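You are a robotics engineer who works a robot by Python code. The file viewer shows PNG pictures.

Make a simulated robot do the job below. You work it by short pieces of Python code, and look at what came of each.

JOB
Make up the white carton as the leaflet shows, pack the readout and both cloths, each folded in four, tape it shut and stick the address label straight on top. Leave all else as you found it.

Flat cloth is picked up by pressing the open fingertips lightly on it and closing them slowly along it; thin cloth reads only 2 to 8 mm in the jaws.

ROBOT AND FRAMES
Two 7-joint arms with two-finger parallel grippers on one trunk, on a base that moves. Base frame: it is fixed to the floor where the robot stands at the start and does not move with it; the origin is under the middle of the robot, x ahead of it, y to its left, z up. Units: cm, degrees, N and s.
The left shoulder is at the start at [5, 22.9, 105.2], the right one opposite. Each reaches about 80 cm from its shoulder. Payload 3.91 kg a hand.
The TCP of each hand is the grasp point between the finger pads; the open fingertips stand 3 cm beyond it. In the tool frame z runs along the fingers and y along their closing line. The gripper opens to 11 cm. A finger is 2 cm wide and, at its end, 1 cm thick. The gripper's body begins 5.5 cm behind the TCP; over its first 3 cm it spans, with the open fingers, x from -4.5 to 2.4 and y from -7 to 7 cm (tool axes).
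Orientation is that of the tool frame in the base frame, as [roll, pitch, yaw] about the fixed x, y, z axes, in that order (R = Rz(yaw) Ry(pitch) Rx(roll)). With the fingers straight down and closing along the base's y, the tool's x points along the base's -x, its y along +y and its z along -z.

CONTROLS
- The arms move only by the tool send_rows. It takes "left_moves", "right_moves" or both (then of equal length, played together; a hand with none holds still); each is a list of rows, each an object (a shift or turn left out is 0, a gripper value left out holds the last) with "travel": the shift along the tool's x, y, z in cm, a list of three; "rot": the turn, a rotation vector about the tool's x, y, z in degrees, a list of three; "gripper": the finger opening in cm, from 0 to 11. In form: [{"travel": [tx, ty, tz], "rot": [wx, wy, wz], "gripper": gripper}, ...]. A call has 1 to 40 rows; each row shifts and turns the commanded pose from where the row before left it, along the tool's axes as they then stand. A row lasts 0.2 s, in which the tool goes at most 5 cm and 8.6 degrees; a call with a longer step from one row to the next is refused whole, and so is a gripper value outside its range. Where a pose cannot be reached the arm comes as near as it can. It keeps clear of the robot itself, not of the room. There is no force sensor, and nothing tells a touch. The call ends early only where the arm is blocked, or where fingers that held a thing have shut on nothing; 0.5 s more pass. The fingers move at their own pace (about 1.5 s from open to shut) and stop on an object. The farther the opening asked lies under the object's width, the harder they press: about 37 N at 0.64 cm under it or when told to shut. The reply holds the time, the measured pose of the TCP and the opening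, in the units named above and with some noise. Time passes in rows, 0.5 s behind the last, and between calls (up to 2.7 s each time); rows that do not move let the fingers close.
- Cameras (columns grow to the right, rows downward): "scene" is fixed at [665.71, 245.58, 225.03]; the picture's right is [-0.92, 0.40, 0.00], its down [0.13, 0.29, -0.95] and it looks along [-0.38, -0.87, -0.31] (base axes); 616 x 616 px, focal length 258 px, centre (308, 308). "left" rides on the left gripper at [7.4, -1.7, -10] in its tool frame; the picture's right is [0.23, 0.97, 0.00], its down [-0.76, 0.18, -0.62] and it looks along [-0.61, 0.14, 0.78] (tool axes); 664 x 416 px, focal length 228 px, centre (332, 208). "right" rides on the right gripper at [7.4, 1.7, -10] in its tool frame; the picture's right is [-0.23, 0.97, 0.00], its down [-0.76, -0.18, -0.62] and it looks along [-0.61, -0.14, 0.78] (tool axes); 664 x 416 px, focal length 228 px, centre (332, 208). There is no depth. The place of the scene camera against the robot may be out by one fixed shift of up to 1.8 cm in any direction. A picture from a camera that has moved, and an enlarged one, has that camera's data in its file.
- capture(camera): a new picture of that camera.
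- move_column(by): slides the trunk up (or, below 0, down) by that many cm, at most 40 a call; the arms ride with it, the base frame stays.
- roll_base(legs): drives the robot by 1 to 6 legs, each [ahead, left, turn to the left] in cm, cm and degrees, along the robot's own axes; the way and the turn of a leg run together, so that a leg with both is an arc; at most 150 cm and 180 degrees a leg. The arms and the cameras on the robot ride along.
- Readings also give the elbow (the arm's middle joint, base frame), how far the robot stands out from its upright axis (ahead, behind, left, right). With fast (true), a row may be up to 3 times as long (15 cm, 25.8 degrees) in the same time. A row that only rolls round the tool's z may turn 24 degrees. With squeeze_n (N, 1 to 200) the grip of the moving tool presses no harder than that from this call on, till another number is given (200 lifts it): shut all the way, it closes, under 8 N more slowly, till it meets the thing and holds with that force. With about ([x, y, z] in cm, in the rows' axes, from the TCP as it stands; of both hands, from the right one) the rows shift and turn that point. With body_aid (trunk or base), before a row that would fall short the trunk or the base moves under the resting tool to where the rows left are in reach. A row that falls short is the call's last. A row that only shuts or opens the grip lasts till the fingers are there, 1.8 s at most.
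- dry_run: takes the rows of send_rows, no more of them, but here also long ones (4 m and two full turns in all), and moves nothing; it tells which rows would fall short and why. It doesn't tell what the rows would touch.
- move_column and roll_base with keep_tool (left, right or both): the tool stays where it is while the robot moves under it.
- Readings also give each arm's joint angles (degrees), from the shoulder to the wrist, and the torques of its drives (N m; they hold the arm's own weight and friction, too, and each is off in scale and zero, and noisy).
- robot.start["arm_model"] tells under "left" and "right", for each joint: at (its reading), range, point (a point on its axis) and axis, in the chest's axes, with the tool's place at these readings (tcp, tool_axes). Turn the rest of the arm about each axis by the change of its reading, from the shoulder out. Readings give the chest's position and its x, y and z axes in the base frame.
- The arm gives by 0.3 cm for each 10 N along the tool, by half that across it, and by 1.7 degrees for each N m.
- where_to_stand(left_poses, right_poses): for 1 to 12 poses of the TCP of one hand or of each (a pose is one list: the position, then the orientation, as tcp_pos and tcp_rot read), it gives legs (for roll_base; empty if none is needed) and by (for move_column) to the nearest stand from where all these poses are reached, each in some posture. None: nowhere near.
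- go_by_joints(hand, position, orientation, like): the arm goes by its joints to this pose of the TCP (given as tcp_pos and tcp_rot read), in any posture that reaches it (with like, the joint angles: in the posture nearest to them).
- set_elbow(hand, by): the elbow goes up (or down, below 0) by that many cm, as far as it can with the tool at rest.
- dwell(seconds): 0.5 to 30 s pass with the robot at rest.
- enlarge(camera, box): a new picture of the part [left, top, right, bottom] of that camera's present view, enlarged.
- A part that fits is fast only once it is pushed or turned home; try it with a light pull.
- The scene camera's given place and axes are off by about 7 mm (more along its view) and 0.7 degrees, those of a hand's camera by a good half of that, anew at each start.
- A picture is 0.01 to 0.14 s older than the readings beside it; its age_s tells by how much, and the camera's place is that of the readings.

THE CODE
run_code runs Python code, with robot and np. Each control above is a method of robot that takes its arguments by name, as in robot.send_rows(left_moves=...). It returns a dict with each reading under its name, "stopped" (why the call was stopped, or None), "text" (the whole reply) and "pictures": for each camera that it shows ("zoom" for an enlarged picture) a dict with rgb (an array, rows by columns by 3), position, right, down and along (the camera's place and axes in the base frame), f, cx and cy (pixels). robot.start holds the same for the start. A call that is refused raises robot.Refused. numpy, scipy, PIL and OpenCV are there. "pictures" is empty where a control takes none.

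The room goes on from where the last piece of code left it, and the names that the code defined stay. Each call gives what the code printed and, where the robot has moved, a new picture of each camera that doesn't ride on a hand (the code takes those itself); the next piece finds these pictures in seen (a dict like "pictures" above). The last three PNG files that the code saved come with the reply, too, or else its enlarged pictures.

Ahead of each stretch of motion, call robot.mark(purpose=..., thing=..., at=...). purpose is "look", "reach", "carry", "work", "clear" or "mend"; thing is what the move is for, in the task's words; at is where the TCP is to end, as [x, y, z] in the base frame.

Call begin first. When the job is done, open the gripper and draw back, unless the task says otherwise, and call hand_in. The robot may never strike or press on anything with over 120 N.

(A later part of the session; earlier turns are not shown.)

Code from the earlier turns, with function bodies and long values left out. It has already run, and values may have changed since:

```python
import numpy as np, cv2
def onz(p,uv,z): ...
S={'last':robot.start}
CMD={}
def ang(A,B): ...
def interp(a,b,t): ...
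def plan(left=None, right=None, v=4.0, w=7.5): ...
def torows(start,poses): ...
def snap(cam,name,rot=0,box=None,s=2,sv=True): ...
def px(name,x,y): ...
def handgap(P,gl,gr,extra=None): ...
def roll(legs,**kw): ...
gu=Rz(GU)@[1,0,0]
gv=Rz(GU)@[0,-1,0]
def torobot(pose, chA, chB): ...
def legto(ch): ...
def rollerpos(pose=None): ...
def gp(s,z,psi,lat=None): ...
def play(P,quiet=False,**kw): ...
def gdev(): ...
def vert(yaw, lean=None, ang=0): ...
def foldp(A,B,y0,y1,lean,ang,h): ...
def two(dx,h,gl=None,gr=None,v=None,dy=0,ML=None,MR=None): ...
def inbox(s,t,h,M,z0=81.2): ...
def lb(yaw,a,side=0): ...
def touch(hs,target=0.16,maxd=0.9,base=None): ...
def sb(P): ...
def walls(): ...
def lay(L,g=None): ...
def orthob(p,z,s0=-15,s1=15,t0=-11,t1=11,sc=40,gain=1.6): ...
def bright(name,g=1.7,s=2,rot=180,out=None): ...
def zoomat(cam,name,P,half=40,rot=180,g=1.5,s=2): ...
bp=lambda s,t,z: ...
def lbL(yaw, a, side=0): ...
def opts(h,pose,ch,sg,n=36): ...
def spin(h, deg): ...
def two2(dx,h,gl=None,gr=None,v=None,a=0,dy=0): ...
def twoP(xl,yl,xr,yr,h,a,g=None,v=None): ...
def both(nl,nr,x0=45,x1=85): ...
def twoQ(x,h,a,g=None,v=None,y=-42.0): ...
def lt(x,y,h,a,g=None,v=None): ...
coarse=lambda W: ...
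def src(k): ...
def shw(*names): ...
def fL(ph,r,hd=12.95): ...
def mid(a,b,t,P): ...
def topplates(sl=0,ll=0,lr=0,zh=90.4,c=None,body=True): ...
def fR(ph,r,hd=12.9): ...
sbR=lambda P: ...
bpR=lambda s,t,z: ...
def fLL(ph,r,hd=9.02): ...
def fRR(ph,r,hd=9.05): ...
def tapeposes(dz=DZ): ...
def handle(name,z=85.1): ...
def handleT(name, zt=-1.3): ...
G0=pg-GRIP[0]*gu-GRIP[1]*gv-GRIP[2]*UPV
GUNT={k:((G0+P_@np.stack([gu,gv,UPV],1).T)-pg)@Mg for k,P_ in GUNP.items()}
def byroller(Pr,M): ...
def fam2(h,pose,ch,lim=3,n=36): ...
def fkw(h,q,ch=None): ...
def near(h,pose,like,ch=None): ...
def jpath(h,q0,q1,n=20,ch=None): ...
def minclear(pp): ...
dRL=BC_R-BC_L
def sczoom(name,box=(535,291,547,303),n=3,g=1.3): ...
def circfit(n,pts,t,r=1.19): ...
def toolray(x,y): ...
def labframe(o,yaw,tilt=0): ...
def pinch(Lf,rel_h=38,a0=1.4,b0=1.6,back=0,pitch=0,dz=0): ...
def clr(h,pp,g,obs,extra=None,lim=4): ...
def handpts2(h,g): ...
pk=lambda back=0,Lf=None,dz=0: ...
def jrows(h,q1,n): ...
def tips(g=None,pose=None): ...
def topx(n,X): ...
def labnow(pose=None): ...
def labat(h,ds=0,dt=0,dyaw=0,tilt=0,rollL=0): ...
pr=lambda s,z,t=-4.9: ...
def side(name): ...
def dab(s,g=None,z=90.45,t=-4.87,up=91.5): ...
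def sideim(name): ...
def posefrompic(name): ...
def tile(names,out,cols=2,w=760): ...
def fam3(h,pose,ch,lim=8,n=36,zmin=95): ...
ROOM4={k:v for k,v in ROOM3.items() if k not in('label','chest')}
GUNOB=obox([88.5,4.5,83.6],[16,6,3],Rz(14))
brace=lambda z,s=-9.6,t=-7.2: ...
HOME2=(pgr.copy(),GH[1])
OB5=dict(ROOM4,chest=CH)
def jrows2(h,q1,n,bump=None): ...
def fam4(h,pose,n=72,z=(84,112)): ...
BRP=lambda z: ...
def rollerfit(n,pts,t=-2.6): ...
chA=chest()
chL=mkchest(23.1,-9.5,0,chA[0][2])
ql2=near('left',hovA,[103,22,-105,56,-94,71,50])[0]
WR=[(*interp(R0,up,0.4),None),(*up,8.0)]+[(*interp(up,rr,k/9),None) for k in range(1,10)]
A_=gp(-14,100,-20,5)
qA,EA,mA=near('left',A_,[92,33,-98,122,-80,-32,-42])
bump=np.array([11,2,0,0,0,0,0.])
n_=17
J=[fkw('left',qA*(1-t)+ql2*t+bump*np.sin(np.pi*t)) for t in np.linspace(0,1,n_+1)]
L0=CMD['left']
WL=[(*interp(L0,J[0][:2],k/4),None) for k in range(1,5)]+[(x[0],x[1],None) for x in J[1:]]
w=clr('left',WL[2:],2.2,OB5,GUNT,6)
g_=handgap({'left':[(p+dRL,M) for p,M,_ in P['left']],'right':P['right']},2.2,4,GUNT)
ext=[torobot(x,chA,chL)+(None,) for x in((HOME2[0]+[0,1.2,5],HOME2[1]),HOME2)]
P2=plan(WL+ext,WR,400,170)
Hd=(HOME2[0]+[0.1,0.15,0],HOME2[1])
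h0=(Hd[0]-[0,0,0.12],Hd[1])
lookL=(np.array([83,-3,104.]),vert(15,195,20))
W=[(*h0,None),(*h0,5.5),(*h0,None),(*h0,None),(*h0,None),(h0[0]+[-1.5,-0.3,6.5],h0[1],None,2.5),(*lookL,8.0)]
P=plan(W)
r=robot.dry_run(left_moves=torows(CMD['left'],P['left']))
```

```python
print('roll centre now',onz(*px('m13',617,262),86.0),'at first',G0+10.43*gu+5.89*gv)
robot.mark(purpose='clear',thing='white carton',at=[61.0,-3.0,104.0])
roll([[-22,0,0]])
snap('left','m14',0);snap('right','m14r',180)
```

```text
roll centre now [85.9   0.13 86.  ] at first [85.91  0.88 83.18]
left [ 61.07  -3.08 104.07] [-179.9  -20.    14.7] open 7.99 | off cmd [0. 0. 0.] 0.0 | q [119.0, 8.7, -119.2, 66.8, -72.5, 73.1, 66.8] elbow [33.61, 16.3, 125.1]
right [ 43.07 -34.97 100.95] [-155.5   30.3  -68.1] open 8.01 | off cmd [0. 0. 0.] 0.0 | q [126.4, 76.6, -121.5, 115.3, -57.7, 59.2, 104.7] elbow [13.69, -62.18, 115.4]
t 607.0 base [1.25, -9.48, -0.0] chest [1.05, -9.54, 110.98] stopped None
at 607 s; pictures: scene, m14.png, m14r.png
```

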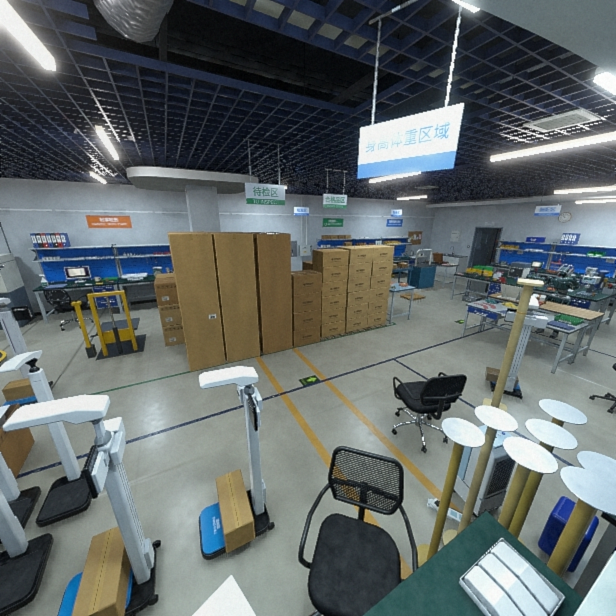

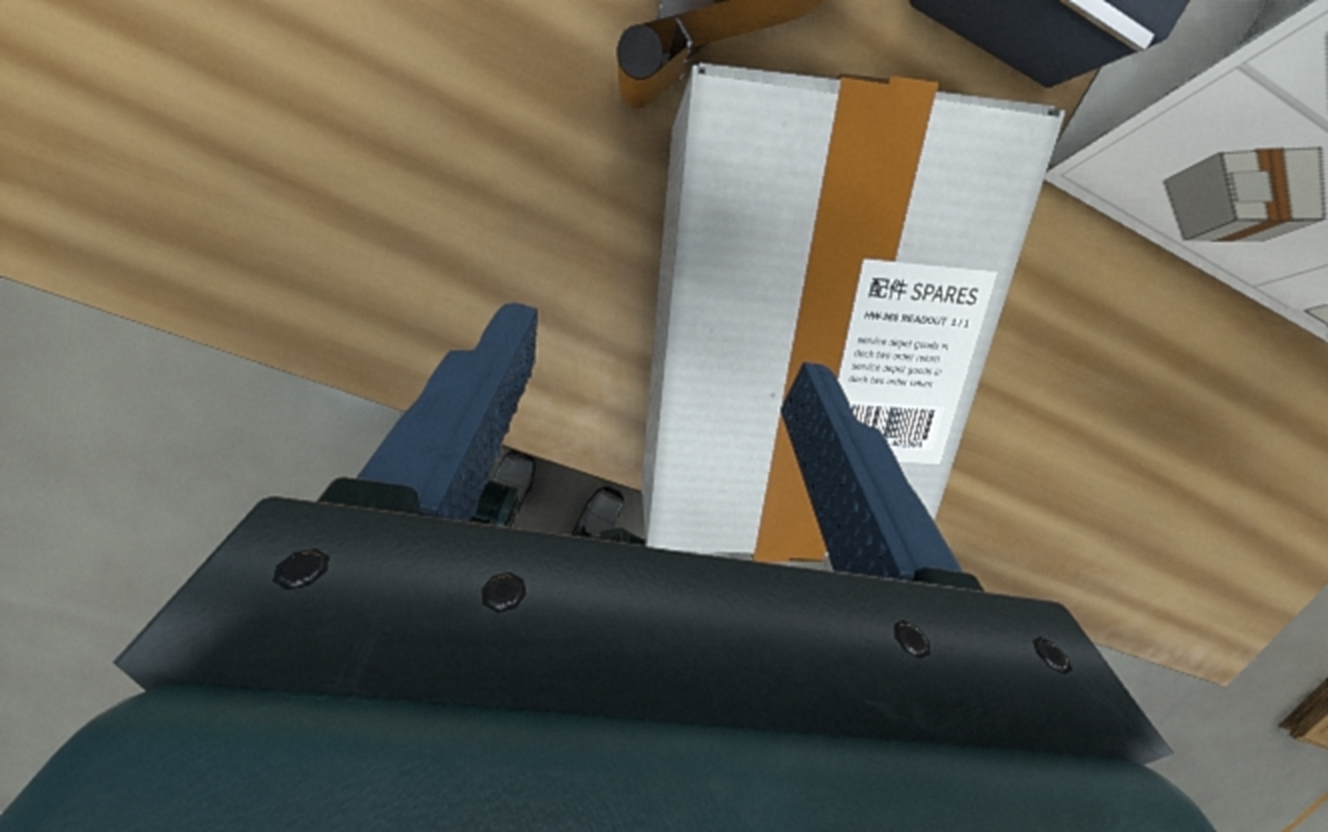

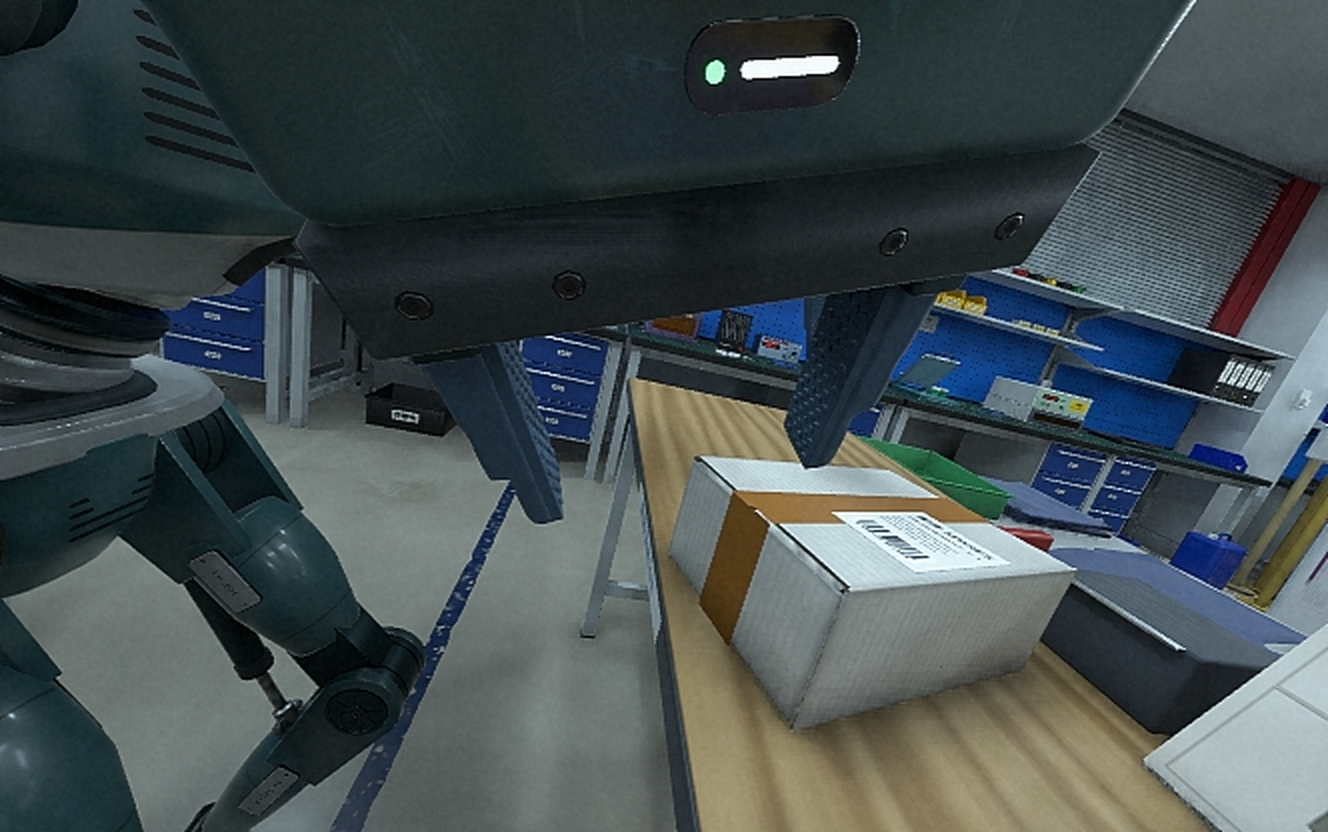

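Request:
hand_in()

```text
Handed in.
```

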